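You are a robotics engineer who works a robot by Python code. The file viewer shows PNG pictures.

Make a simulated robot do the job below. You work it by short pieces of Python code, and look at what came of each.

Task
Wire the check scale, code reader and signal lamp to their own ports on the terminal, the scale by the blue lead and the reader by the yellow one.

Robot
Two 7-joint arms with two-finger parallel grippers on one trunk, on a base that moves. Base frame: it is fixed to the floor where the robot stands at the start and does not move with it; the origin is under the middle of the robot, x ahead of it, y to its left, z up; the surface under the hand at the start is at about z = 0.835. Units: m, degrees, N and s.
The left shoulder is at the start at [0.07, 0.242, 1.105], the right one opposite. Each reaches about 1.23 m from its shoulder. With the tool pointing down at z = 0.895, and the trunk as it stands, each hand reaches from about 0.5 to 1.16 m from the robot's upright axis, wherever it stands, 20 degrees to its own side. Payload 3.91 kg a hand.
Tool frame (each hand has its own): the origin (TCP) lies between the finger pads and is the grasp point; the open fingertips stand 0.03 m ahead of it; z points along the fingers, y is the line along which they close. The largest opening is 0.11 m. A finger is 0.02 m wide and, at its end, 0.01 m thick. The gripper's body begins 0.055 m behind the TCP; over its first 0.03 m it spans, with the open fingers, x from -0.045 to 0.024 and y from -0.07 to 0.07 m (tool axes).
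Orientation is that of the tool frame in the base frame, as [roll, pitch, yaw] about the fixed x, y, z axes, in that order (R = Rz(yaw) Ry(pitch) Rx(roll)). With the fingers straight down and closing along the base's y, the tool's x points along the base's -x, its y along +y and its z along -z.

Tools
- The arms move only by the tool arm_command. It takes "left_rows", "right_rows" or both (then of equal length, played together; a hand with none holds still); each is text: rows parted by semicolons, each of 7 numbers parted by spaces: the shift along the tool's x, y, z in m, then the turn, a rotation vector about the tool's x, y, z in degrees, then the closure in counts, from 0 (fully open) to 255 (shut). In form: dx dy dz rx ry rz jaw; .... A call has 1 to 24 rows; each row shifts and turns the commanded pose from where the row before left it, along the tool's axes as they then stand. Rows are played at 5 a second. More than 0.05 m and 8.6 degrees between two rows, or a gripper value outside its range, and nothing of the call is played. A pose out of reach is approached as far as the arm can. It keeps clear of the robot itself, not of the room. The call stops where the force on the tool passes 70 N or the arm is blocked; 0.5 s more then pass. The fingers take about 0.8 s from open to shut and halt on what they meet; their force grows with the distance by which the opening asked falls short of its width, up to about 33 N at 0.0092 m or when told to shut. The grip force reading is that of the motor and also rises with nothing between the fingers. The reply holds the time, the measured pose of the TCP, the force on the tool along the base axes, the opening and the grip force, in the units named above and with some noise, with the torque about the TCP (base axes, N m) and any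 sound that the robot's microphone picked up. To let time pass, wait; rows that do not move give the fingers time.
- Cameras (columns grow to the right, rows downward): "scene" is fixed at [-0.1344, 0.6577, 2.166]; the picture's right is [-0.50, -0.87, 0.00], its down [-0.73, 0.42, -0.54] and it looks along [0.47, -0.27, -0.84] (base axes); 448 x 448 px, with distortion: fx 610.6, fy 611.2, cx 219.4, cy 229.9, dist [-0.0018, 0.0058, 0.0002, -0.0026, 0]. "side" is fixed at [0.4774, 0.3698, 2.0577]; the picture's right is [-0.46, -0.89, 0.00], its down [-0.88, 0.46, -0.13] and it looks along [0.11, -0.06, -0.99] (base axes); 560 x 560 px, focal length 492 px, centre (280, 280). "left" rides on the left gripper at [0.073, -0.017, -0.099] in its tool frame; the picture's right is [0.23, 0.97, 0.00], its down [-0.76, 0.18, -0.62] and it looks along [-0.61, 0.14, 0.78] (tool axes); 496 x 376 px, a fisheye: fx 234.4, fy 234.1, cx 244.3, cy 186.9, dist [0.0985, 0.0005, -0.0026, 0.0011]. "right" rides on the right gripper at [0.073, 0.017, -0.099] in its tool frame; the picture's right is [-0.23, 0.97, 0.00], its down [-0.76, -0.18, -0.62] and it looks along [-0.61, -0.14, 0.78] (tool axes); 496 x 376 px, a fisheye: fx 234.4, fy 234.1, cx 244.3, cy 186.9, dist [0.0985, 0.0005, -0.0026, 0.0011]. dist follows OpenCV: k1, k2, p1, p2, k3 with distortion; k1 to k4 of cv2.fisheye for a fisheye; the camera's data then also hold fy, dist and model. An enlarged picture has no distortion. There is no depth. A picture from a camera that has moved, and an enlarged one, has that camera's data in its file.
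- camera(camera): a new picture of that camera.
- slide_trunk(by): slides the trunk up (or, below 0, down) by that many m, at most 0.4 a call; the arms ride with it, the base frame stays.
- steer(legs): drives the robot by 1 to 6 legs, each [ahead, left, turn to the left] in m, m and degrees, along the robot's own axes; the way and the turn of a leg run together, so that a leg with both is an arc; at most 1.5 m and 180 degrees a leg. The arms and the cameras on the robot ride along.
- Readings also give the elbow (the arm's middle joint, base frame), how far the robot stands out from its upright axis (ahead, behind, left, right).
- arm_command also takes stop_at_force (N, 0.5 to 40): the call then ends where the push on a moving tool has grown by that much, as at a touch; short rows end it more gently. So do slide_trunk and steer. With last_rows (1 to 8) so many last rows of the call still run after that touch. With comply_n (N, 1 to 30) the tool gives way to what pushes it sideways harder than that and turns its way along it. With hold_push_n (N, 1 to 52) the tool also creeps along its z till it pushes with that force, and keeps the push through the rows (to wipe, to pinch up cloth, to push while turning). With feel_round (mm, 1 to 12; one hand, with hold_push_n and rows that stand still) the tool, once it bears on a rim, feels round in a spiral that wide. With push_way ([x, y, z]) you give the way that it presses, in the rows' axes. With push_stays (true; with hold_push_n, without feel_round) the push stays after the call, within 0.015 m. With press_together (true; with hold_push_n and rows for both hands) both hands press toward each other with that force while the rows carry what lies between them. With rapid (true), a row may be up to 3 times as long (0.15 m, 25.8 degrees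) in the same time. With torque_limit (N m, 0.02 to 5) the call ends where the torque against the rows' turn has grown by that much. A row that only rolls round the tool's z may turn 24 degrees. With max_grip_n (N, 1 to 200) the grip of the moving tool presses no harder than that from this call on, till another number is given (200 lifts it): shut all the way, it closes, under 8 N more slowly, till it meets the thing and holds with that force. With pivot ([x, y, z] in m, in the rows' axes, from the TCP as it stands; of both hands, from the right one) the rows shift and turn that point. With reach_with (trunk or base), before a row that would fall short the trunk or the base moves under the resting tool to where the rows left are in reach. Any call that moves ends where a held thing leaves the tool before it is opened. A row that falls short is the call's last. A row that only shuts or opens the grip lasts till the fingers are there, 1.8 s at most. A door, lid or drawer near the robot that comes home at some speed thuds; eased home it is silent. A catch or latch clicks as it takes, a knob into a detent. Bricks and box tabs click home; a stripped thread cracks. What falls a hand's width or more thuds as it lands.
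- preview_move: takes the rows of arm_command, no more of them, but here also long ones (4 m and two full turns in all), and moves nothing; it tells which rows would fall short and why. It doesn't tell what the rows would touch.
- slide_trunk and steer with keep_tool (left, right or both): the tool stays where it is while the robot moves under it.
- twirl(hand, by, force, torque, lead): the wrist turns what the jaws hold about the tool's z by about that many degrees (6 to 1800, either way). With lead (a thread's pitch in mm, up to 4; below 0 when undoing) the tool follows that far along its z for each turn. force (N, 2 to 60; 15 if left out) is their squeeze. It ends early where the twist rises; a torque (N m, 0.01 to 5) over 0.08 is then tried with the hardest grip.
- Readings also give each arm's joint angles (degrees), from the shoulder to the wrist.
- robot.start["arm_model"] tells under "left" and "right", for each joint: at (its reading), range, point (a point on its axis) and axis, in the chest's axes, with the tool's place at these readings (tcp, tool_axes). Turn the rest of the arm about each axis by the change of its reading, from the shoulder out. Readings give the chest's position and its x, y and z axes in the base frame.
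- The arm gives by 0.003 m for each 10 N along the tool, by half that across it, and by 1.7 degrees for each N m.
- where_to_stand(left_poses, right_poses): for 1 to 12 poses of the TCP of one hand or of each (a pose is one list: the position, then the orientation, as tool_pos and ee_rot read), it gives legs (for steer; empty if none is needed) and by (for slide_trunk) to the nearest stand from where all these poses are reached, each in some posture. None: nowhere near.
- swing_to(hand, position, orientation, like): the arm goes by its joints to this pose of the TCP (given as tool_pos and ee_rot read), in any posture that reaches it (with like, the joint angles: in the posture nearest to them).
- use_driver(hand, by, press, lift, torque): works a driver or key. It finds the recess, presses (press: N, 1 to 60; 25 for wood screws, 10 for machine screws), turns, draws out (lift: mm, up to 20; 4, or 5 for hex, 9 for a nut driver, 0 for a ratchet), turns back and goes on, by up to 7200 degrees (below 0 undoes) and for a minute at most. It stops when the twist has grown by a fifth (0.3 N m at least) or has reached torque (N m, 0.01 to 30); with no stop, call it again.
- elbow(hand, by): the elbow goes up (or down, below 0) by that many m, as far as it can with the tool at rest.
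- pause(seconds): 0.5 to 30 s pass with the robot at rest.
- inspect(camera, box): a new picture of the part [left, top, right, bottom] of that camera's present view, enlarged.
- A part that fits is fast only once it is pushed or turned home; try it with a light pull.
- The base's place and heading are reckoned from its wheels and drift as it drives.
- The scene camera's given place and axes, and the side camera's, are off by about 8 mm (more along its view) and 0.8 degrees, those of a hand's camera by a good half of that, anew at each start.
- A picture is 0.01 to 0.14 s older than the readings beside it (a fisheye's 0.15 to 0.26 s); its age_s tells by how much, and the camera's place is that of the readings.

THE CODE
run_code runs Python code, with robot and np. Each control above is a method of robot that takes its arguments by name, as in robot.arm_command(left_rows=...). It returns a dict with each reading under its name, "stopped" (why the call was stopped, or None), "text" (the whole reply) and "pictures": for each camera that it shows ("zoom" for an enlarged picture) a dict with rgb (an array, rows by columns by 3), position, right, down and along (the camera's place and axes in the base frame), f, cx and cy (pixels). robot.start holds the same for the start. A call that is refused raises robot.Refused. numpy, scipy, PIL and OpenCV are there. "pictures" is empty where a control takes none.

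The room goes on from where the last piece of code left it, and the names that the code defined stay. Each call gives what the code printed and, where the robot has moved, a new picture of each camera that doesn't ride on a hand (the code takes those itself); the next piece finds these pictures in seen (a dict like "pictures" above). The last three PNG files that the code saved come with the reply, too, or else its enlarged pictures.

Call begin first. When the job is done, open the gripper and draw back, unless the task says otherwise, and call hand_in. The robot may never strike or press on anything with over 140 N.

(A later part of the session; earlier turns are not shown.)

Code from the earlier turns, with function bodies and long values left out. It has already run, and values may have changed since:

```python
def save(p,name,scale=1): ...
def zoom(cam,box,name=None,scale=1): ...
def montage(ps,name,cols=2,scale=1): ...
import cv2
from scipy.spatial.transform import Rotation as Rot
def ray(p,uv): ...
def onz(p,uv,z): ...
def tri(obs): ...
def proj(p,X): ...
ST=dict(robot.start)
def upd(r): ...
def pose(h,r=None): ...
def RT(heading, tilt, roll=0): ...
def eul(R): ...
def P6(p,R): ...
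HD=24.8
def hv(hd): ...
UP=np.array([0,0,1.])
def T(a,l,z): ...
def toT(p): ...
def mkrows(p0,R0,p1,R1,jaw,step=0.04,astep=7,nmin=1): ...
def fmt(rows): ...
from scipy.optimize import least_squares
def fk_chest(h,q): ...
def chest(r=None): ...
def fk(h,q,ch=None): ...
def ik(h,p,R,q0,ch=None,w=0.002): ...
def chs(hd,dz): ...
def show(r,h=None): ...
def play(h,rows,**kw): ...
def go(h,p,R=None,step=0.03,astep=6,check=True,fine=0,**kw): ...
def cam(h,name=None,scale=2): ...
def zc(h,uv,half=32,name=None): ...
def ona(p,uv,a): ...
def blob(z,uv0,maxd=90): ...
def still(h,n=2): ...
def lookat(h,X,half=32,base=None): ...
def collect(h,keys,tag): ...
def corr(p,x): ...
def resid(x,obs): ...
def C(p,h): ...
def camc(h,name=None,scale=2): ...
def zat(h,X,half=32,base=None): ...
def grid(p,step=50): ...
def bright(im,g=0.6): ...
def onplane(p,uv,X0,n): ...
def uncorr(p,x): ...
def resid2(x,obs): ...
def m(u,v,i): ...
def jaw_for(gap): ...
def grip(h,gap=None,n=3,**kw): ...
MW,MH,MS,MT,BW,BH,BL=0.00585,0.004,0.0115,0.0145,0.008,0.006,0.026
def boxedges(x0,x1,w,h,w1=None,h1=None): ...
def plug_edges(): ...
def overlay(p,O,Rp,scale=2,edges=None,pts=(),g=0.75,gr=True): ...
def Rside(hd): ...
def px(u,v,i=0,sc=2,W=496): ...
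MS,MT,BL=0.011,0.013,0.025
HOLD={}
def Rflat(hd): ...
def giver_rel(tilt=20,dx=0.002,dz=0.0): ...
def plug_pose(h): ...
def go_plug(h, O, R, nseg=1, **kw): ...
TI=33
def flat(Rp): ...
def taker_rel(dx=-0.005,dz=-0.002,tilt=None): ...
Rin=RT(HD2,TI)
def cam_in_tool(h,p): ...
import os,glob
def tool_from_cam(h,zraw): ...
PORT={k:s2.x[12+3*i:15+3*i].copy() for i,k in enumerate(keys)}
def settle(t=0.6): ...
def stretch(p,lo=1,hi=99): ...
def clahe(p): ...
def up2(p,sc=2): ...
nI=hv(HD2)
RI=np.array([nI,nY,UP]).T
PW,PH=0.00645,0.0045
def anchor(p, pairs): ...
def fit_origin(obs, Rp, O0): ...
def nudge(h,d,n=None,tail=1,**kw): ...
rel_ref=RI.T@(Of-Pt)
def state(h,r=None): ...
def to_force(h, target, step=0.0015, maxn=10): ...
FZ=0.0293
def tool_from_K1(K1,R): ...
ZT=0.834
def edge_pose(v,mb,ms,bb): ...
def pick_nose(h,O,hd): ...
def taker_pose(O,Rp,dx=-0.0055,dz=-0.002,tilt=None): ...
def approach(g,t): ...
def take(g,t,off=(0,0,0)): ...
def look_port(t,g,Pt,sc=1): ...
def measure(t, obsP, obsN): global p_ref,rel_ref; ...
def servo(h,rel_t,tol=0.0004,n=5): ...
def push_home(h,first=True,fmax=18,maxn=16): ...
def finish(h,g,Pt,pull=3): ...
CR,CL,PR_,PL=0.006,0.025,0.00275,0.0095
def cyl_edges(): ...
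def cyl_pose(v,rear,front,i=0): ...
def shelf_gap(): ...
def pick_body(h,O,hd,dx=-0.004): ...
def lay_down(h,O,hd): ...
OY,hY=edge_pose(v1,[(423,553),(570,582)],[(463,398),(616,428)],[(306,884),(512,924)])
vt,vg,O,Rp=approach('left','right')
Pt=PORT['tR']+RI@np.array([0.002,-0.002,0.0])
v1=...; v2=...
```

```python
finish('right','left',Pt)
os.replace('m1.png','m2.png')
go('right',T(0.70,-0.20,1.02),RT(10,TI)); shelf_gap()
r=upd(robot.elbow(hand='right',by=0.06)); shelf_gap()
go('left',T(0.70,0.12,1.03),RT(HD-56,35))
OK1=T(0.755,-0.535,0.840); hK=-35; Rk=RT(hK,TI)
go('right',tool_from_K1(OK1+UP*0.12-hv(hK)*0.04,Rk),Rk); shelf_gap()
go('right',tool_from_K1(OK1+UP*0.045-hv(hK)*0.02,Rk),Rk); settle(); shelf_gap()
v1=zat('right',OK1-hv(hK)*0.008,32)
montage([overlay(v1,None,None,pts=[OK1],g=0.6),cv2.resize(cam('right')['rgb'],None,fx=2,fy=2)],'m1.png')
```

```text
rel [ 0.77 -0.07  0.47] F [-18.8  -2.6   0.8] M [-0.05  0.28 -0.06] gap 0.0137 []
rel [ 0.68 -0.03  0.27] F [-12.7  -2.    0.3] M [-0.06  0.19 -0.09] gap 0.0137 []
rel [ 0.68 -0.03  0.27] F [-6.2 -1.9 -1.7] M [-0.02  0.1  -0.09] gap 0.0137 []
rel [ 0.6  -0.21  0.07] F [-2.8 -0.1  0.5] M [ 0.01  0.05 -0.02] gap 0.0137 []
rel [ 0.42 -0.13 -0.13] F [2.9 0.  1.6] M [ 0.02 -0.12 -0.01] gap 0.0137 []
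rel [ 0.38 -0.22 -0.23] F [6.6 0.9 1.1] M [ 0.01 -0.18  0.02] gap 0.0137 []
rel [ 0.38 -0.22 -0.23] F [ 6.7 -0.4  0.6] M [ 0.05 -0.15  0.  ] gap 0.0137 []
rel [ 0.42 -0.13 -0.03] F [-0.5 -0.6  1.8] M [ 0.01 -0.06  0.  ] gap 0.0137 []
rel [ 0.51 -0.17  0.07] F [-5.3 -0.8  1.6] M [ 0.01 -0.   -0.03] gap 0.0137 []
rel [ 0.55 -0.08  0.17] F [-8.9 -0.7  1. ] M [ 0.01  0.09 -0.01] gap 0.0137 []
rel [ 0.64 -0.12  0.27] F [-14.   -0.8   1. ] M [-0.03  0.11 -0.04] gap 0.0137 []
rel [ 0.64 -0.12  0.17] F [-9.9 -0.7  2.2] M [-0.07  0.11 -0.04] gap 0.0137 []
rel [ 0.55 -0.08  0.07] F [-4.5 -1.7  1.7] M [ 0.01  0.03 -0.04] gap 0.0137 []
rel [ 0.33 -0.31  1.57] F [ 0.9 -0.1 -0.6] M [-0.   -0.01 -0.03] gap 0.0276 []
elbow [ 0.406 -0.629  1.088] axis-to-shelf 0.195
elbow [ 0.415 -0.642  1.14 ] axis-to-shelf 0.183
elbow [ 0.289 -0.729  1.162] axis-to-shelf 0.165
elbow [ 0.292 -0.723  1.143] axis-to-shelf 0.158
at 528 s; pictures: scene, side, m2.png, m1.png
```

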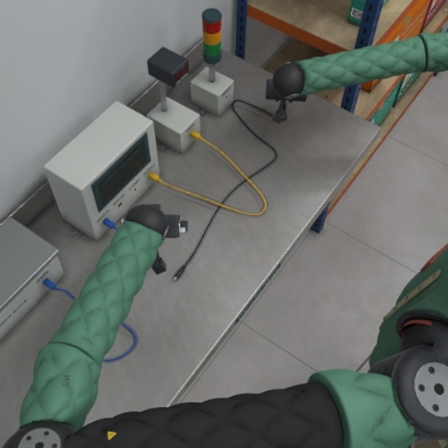

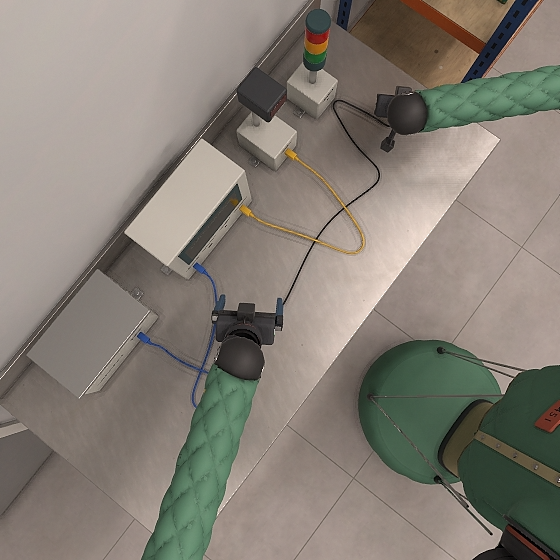

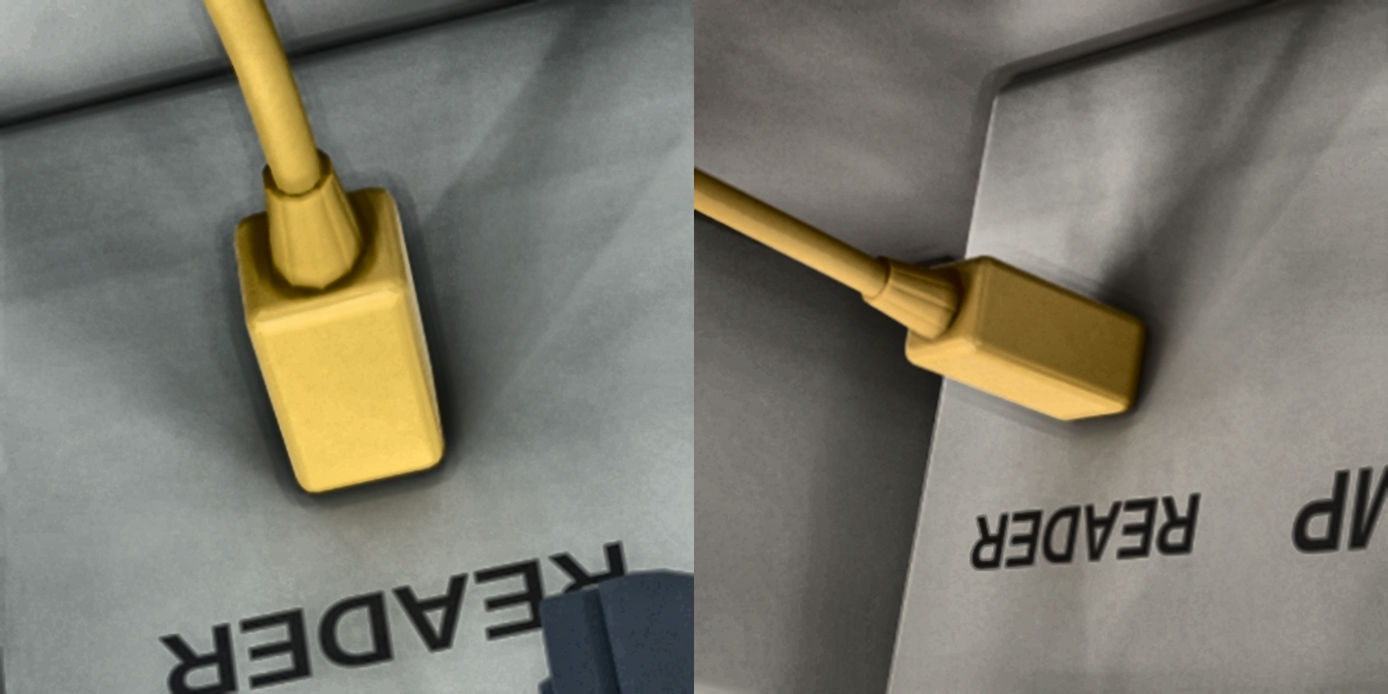

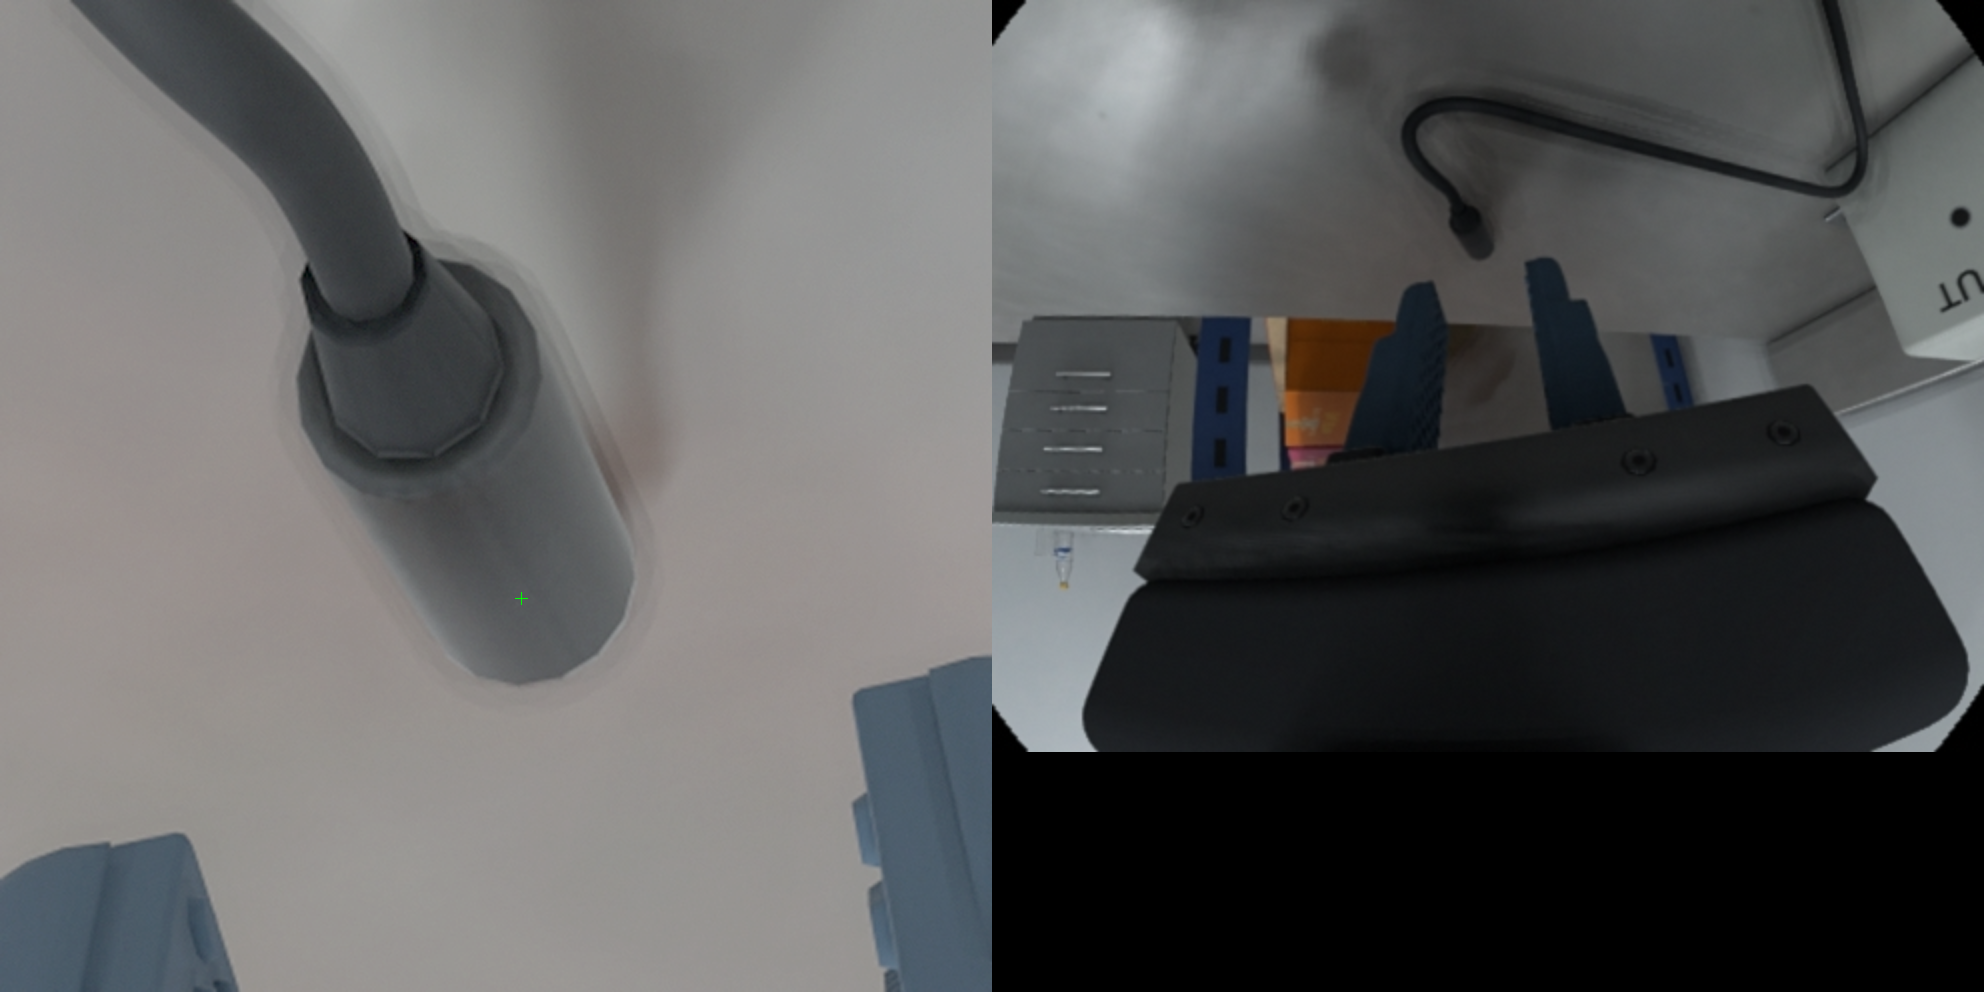

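```python
vA=v1
Rk2=RT(25,30)
go('right',tool_from_K1(OK1+UP*0.07-hv(-10)*0.02,Rk),Rk)
go('right',tool_from_K1(OK1+UP*0.06+hv(-35)*(-0.012)-hv(25)*0.0,Rk2),Rk2); settle(); shelf_gap()
vB=zat('right',OK1-hv(hK)*0.012,36)
montage([overlay(vA,None,None,pts=[OK1],g=0.6),overlay(vB,None,None,pts=[OK1],g=0.6)],'m1.png')
```

```text
elbow [ 0.198 -0.765  1.194] axis-to-shelf 0.116
at 532 s; pictures: scene, side, m1.png
```

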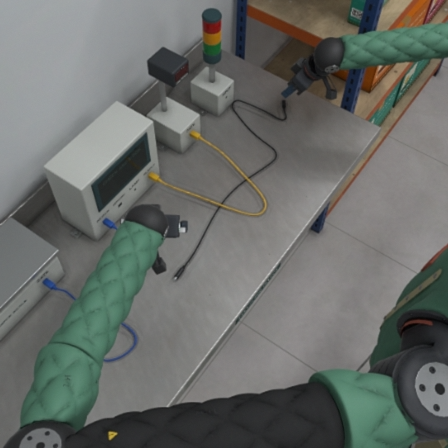

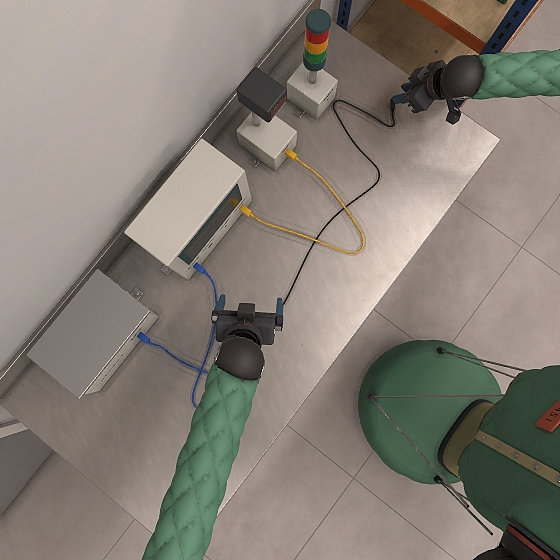

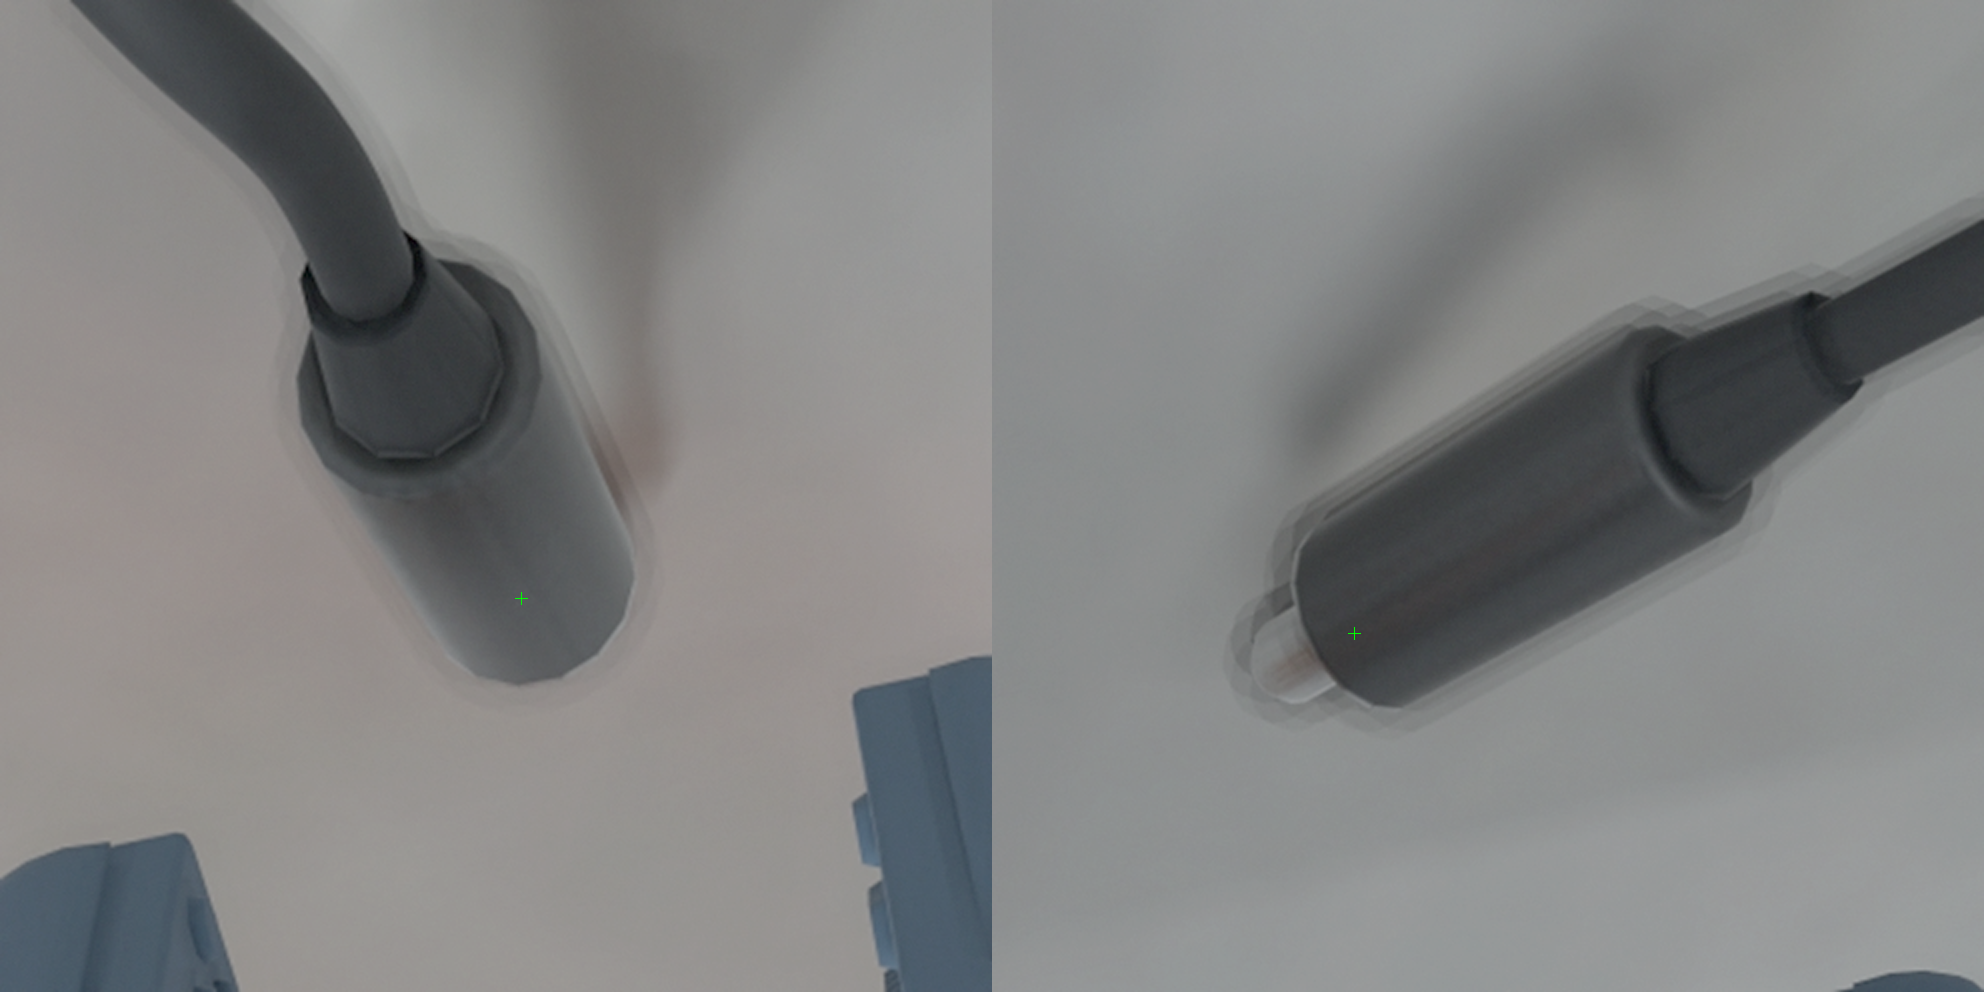

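```python
Xr,e1=tri([(vA,px(420,378)),(vB,px(1694,425,1))]); Xf,e2=tri([(vA,px(535,595)),(vB,px(1356,617,1))]); Xb,e3=tri([(vA,px(360,275)),(vB,px(1835,342,1))])
print(toT(Xr),toT(Xf),toT(Xb),e1,e2,e3)
for d in(Xf-Xr,Xf-Xb): print(np.linalg.norm(d),np.degrees(np.arctan2(d[1],d[0])),np.degrees(np.arcsin(d[2]/np.linalg.norm(d))))
```

```text
[ 0.7403 -0.5113  0.8451] [ 0.7555 -0.5349  0.8392] [ 0.7346 -0.5028  0.8471] [0.00048273187275852384, 0.0004827318727584823] [0.0006650820323547621, 0.0006650820323550388] [0.00026811576293001574, 0.00026811576292974583]
0.02865445192995797 -32.433147984665354 -11.854536343243943
0.039109911599869526 -32.08467346097923 -11.663690279566278
at 532 s; pictures: none, as the robot has not moved
```

```python
def pick_body(h,O,hd,pitch=0,dx=-0.005):
    ti=TI+pitch; Rk=RT(hd,ti)
    K=O+hv(hd)*dx; K[2]=ZT+0.019*np.sin(np.radians(ti))
    go(h,tool_from_K1(K+UP*0.05,Rk),Rk)
    go(h,tool_from_K1(K+UP*0.024,Rk),Rk,fine=1)
    go(h,tool_from_K1(K+UP*0.006,Rk),Rk,fine=2)
    r=go(h,tool_from_K1(K-UP*0.003,Rk),Rk,step=0.001,stop_at_force=3)
    p,R=pose(h); print('K1',p+R@np.array([-0.0095,0,FZ]),'want',K,'K2',p+R@np.array([0.0095,0,FZ]))
    tgt=tool_from_K1(K,Rk); tgt[2]=p[2]+0.0007
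    go(h,tgt,Rk)
    grip(h,0.018,3); r=grip(h,None,5); show(r,h)
    p,R=pose(h)
    Rp=Rflat(hd)@Rot.from_euler('y',-pitch,degrees=True).as_matrix()
    HOLD[h]=(R.T@(O-p),R.T@Rp); HOLD[h][0][1]=0
    go(h,p+UP*0.025,Rk,step=0.01); settle(); show(ST,h)
OK1=Xf+UP*0.001; hK=-32.3
pick_body('right',OK1,hK,-11.8); shelf_gap()
assert 0.009<ST['right_finger_gap']<0.013
Pt=PORT['lp']+RI@np.array([0.001,-0.002,-0.001])
go_plug('right',T(0.755,-0.49,0.90),RT(-10,TI)); shelf_gap()
go_plug('right',T(0.77,-0.415,0.895),Rin); shelf_gap()
go('left',T(0.74,-0.20,1.0),RT(HD-56,40))
go('left',T(0.76,-0.235,0.955),RT(HD-58,42)); settle(); show(ST)
O,Rp=plug_pose('right')
v2=zat('right',O-Rp[:,0]*0.012,28); v1=zat('left',O-Rp[:,0]*0.012,24)
montage([overlay(v2,O,Rp,edges=cyl_edges(),g=0.6),overlay(v1,O,Rp,edges=cyl_edges(),g=0.6)],'m1.png')
cam('right','r.png')
```

```text
STOPPED stopped in row 8 (right hand): the force on the tool changed by as much as was asked; the commanded pose now lies on the row's line, as far along as the tool got
K1 [ 0.9069 -0.1657  0.8432] want [ 0.906  -0.166   0.8409] K2 [ 0.8919 -0.1563  0.8363]
right T [ 0.7424 -0.5139  0.8679] rot [179.9, 20.9, 147.3] F [-0.6, 0.1, 0.2] M [-0.04, 0.0, 0.02] gap 0.0111 32.6 q [60.5, 67.0, -75.4, 105.1, 54.3, -82.6, 98.2]
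right T [ 0.7418 -0.5134  0.8925] rot [179.6, 21.4, 147.8] F [0.0, -0.1, 0.1] M [-0.02, -0.02, 0.0] gap 0.0111 33.2 q [61.5, 67.6, -74.2, 106.4, 55.0, -84.4, 97.4]
elbow [ 0.281 -0.729  1.15 ] axis-to-shelf 0.13
elbow [ 0.264 -0.739  1.158] axis-to-shelf 0.17
elbow [ 0.26  -0.743  1.162] axis-to-shelf 0.172
left T [ 0.7585 -0.235   0.9545] rot [179.6, 42.0, 146.7] F [-0.1, 0.4, 0.1] M [0.01, 0.0, -0.02] gap 0.1098 0.1 q [91.5, 14.9, -108.5, 99.8, 56.6, -37.1, 46.6]
right T [ 0.7398 -0.4152  0.9163] rot [179.9, 32.7, -155.6] F [-0.3, 0.5, -0.3] M [0.0, 0.01, 0.03] gap 0.0111 32.8 q [62.9, 70.5, -78.3, 116.9, 48.4, -60.5, 55.8]
at 552 s; pictures: scene, side, m1.png, r.png
```

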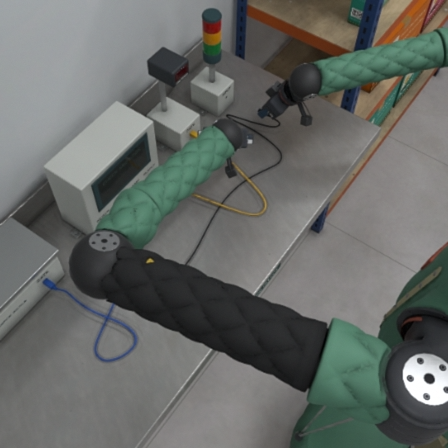

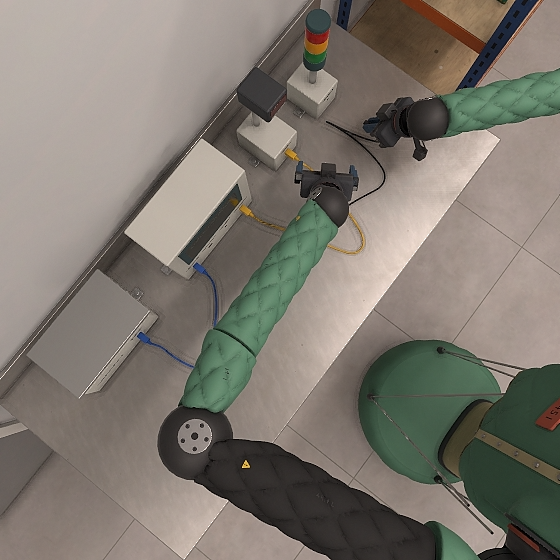

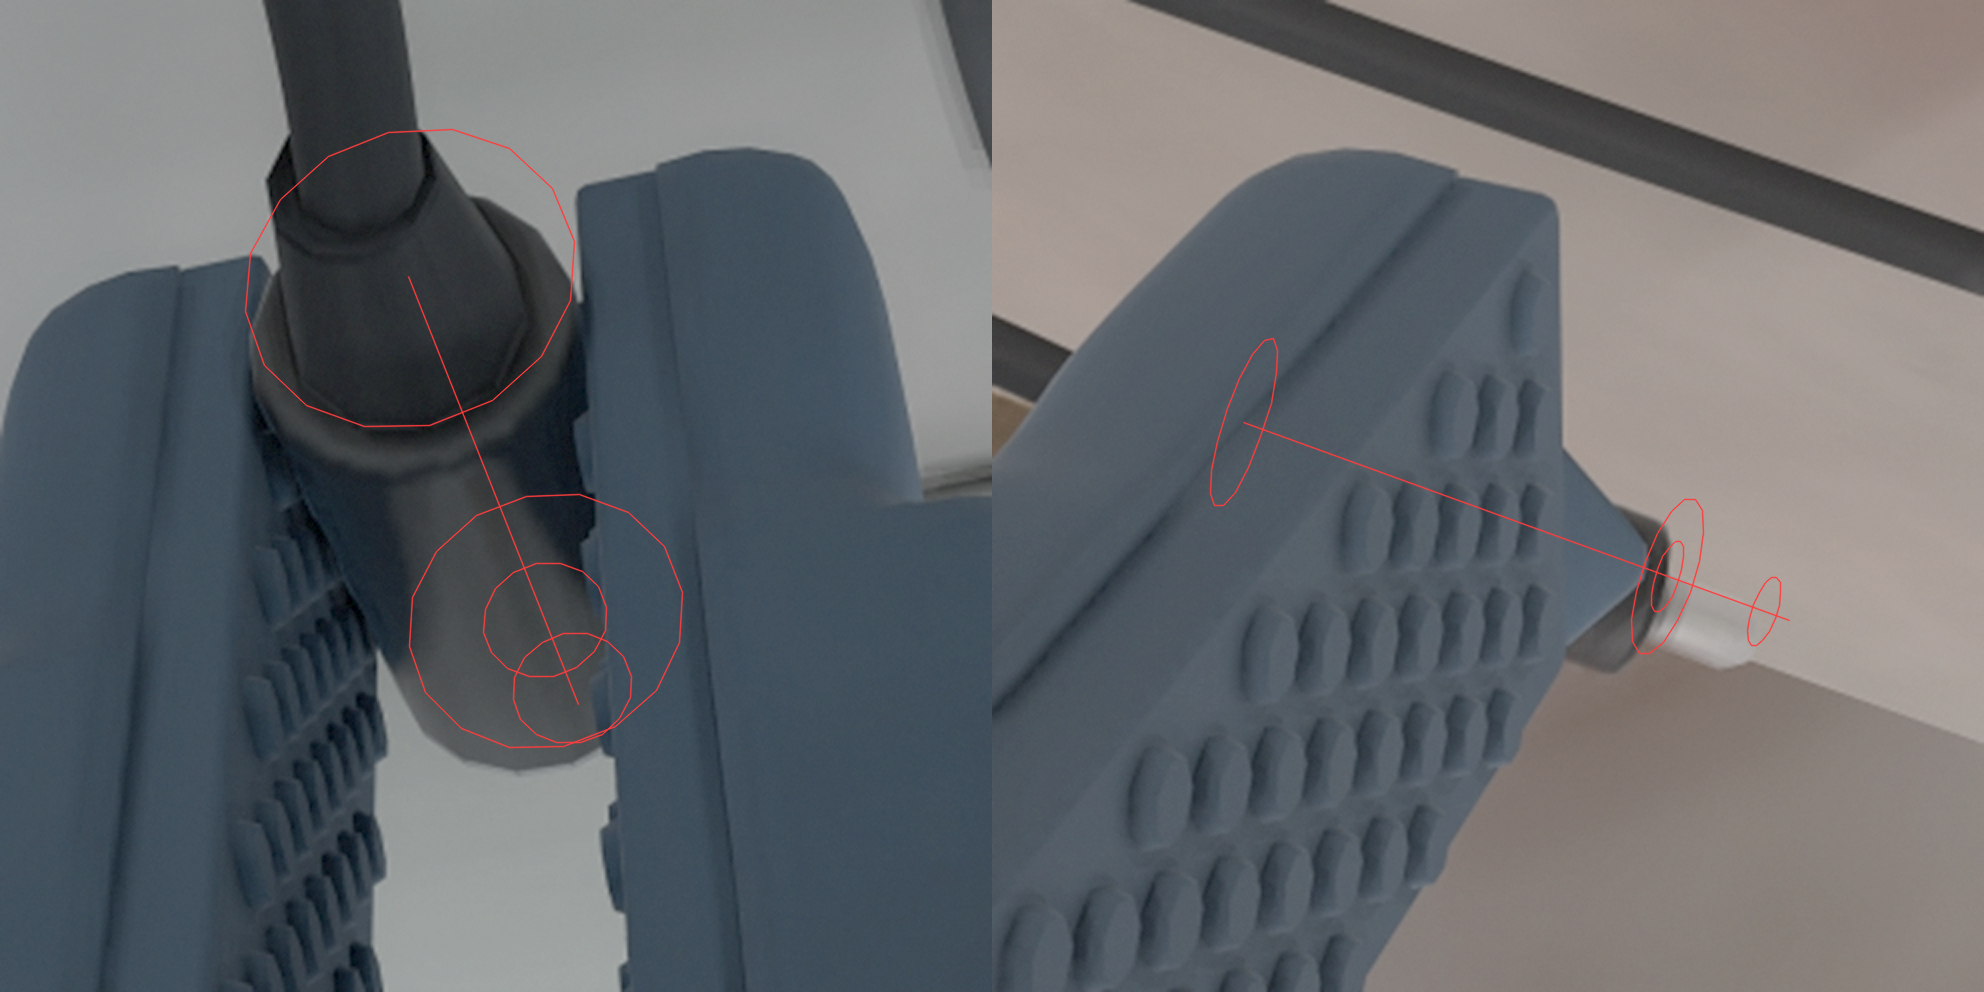

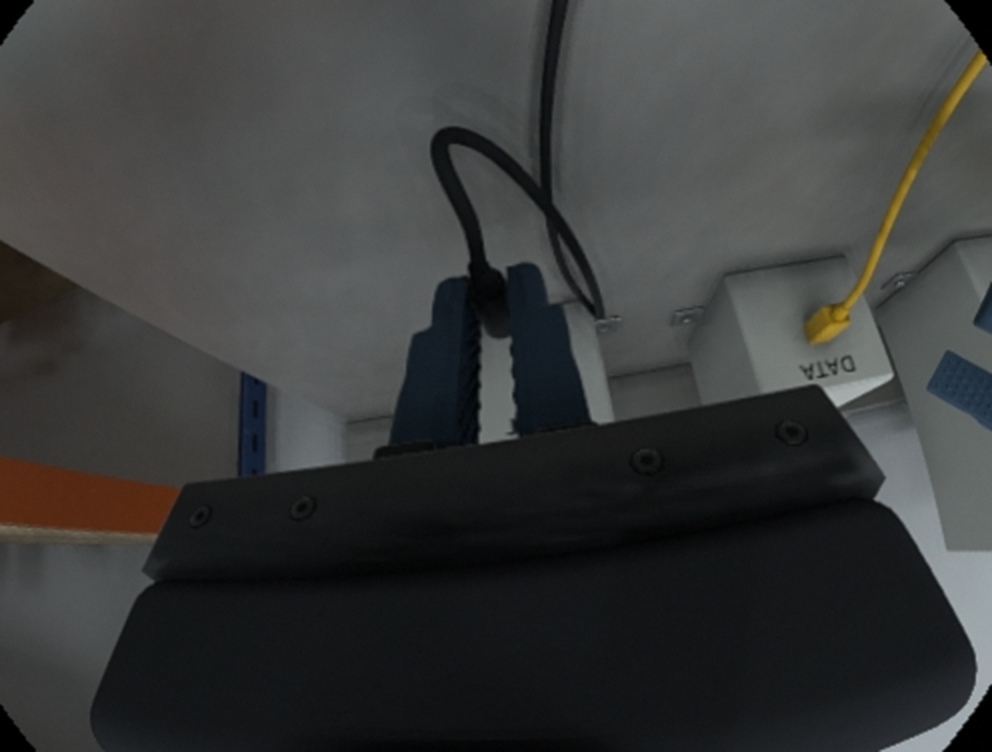

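```python
o,Rr=HOLD['right']; HOLD['right']=(o+Rr@np.array([-0.001,0,0.0013]),Rr)
r=go_plug('right',Pt-nI*0.06+UP*0.004,Rin,step=0.01,stop_at_force=5)
r=go_plug('right',Pt-nI*0.026,Rin,step=0.008,stop_at_force=5); settle(); show(ST,'right')
O,Rp=plug_pose('right')
v2=zat('right',O-Rp[:,0]*0.004,28); v1=zat('left',O-Rp[:,0]*0.008,28)
montage([overlay(clahe(v2),O,Rp,edges=cyl_edges(),g=0.8,pts=[Pt]),overlay(clahe(v1),O,Rp,edges=cyl_edges(),g=0.8,pts=[Pt])],'m1.png')
cam('left','l.png')
```

```text
right T [ 0.8243 -0.4118  0.9047] rot [179.9, 33.2, -155.6] F [0.7, 0.6, -0.8] M [0.01, 0.0, -0.02] gap 0.0111 32.5 q [65.4, 63.4, -78.7, 105.9, 50.6, -59.1, 51.2]
at 557 s; pictures: scene, side, m1.png, l.png
```

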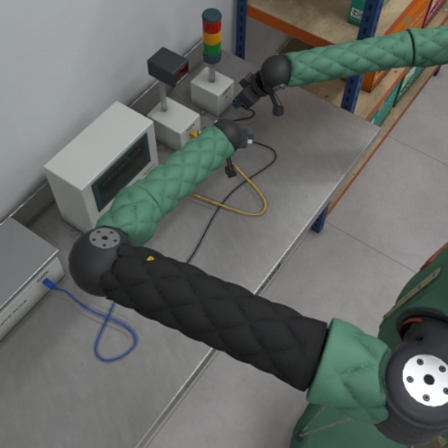

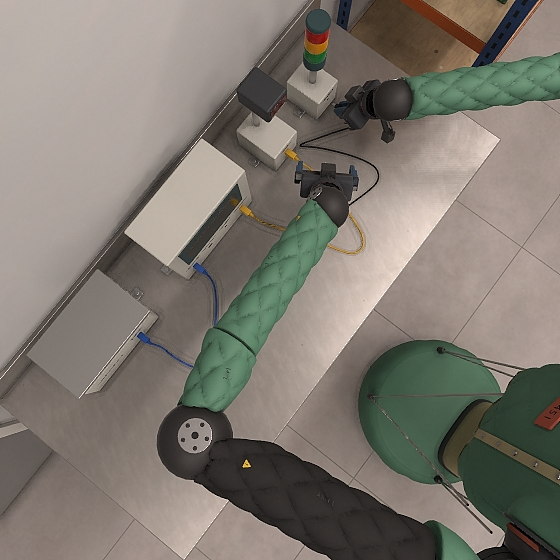

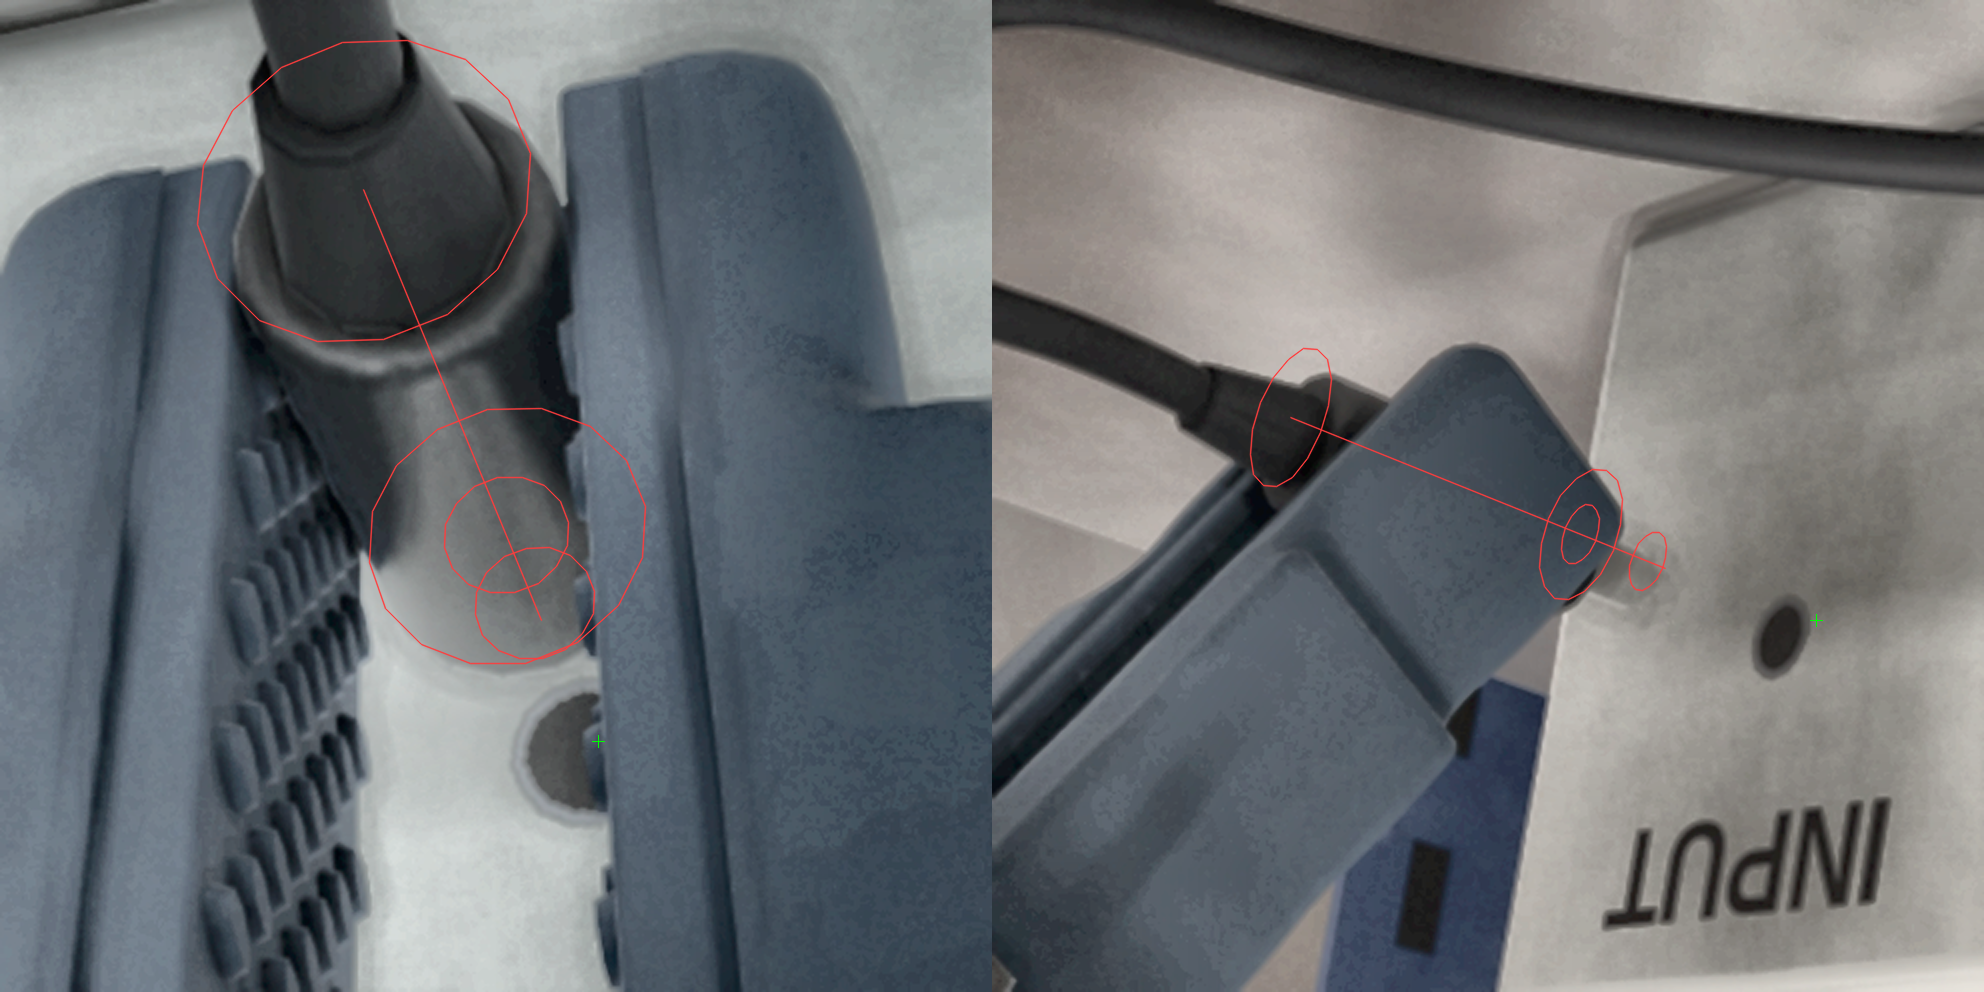

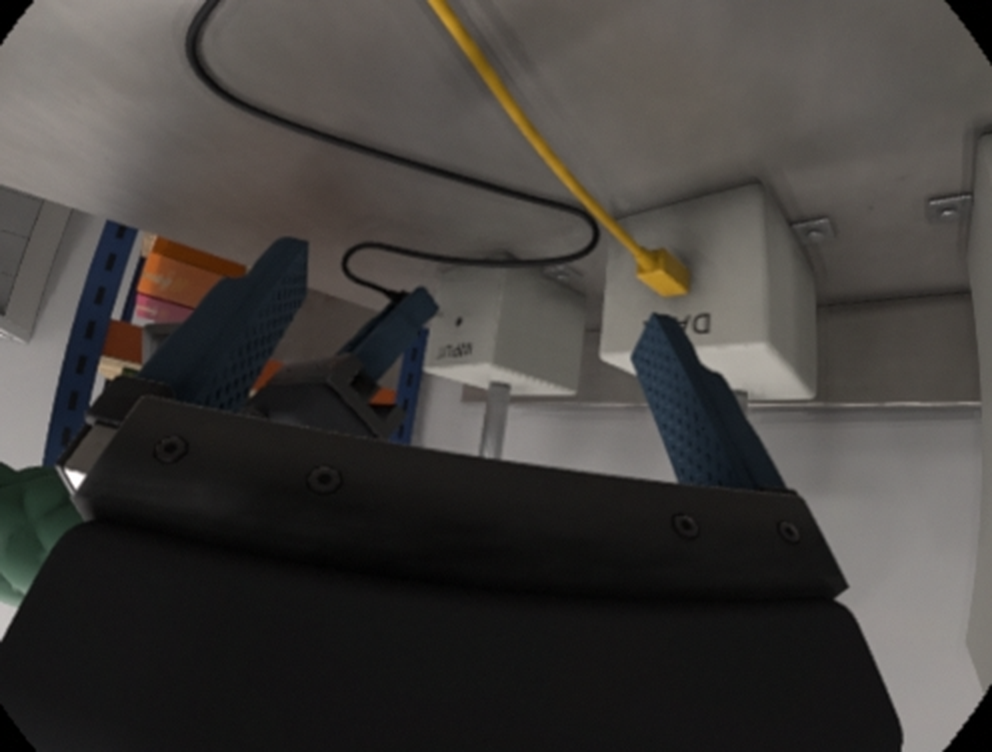

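```python
a2=anchor(v2,[(Pt,px(586,753))]); a1=anchor(v1,[(Pt,px(1781,636,1))])
Xb,e1=tri([(a2,px(335,85)),(a1,px(1195,395,1))]); Xr,e2=tri([(a2,px(400,235)),(a1,px(1300,440,1))])
print(RI.T@(Xb-Pt)*1000,e1,RI.T@(Xr-Pt)*1000,e2)
def fit_axis(obs,x0):
    # x: origin(3), yaw, pitch ; obs: (pic, s along the axis, pixel)
    def ax(x): return RI@np.array([np.cos(x[4])*np.cos(x[3]),np.cos(x[4])*np.sin(x[3]),np.sin(x[4])])
    def f(x):
        out=[]
        for p,s_,uv in obs:
            o,d=ray(p,uv); v=Pt+RI@x[:3]+ax(x)*s_-o; e=v-d*(v@d); out+=list(e*1000)
        return out+[x[3]*5]
    s_=least_squares(f,np.r_[x0,0,0],x_scale=[.001]*3+[.03]*2)
    print('origin',(s_.x[:3]*1000).round(2),'yaw,pitch',np.degrees(s_.x[3:]).round(1),'err',np.linalg.norm(s_.fun[:-1].reshape(-1,3),axis=1).round(2))
    return s_.x
CL=0.028
x=fit_axis([(a2,-0.038,px(335,85)),(a1,-0.038,px(1195,395,1)),(a2,-0.027,px(400,235)),(a1,-0.027,px(1300,440,1)),(a2,0,px(510,543)),(a1,PL,px(1647,588,1))],[-0.026,0,0])
v1=zat('left',Pt-nI*0.014,12)
save({'rgb':up2(stretch(v1,35,100))},'m1.png')
```

```text
[-63.1795   0.733   -0.8064] [5.516057368713983e-05, 5.516057368721796e-05] [-53.1545   0.9783  -0.3858] [5.739372549470461e-05, 5.739372549444361e-05]
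origin [-25.61   0.49   0.09] yaw,pitch [-0.6  1.2] err [0.25 0.28 0.19 0.42 0.24 0.27]
at 557 s; pictures: m1.png
```

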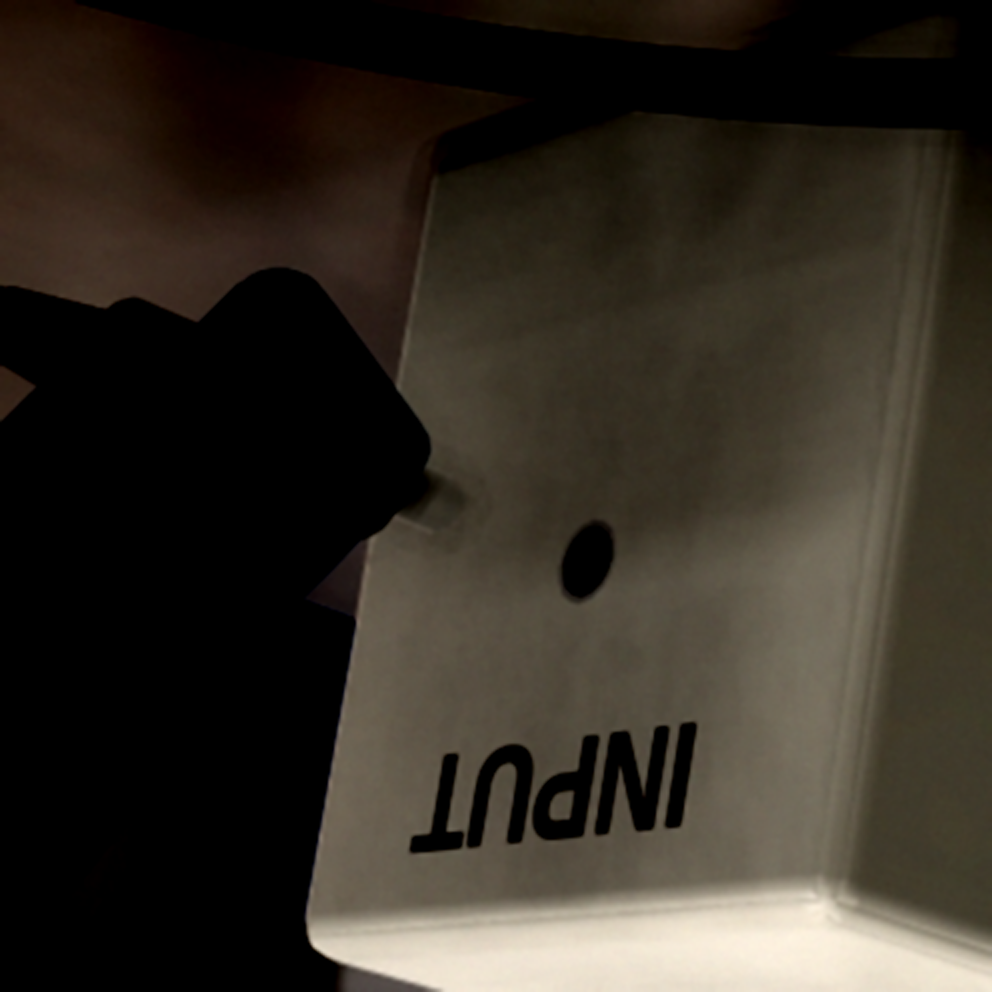

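```python
rel_ref=x[:3].copy(); p_ref=pose('right')[0]
servo('right',[-0.013,0,-0.0002],n=4); settle(); state('right')
v2=zat('right',Pt-nI*0.016,28); v1=zat('left',Pt-nI*0.018,22)
montage([up2(clahe(v2)),up2(clahe(v1))],'m1.png')
```

```text
rel [-11.39   0.8    0.79] F [-0.2 -1.  -0.8] M [-0.01 -0.05 -0.01] gap 0.0111 []
rel [-12.15   0.82  -0.91] F [-0.4  0.1 -0.7] M [-0.   -0.01  0.  ] gap 0.0111 []
rel [-10.99   0.95  -0.21] F [ 0.2  0.2 -0.1] M [-0.03  0.03 -0.01] gap 0.0111 []
rel [-14.56  -0.83  -0.61] F [-0.2  0.1  0.1] M [ 0.04  0.01 -0.04] gap 0.0111 []
rel [-14.65  -0.79  -0.51] F [-0.7  0.3 -0.1] M [ 0.01 -0.   -0.04] gap 0.0111 []
at 562 s; pictures: scene, side, m1.png
```

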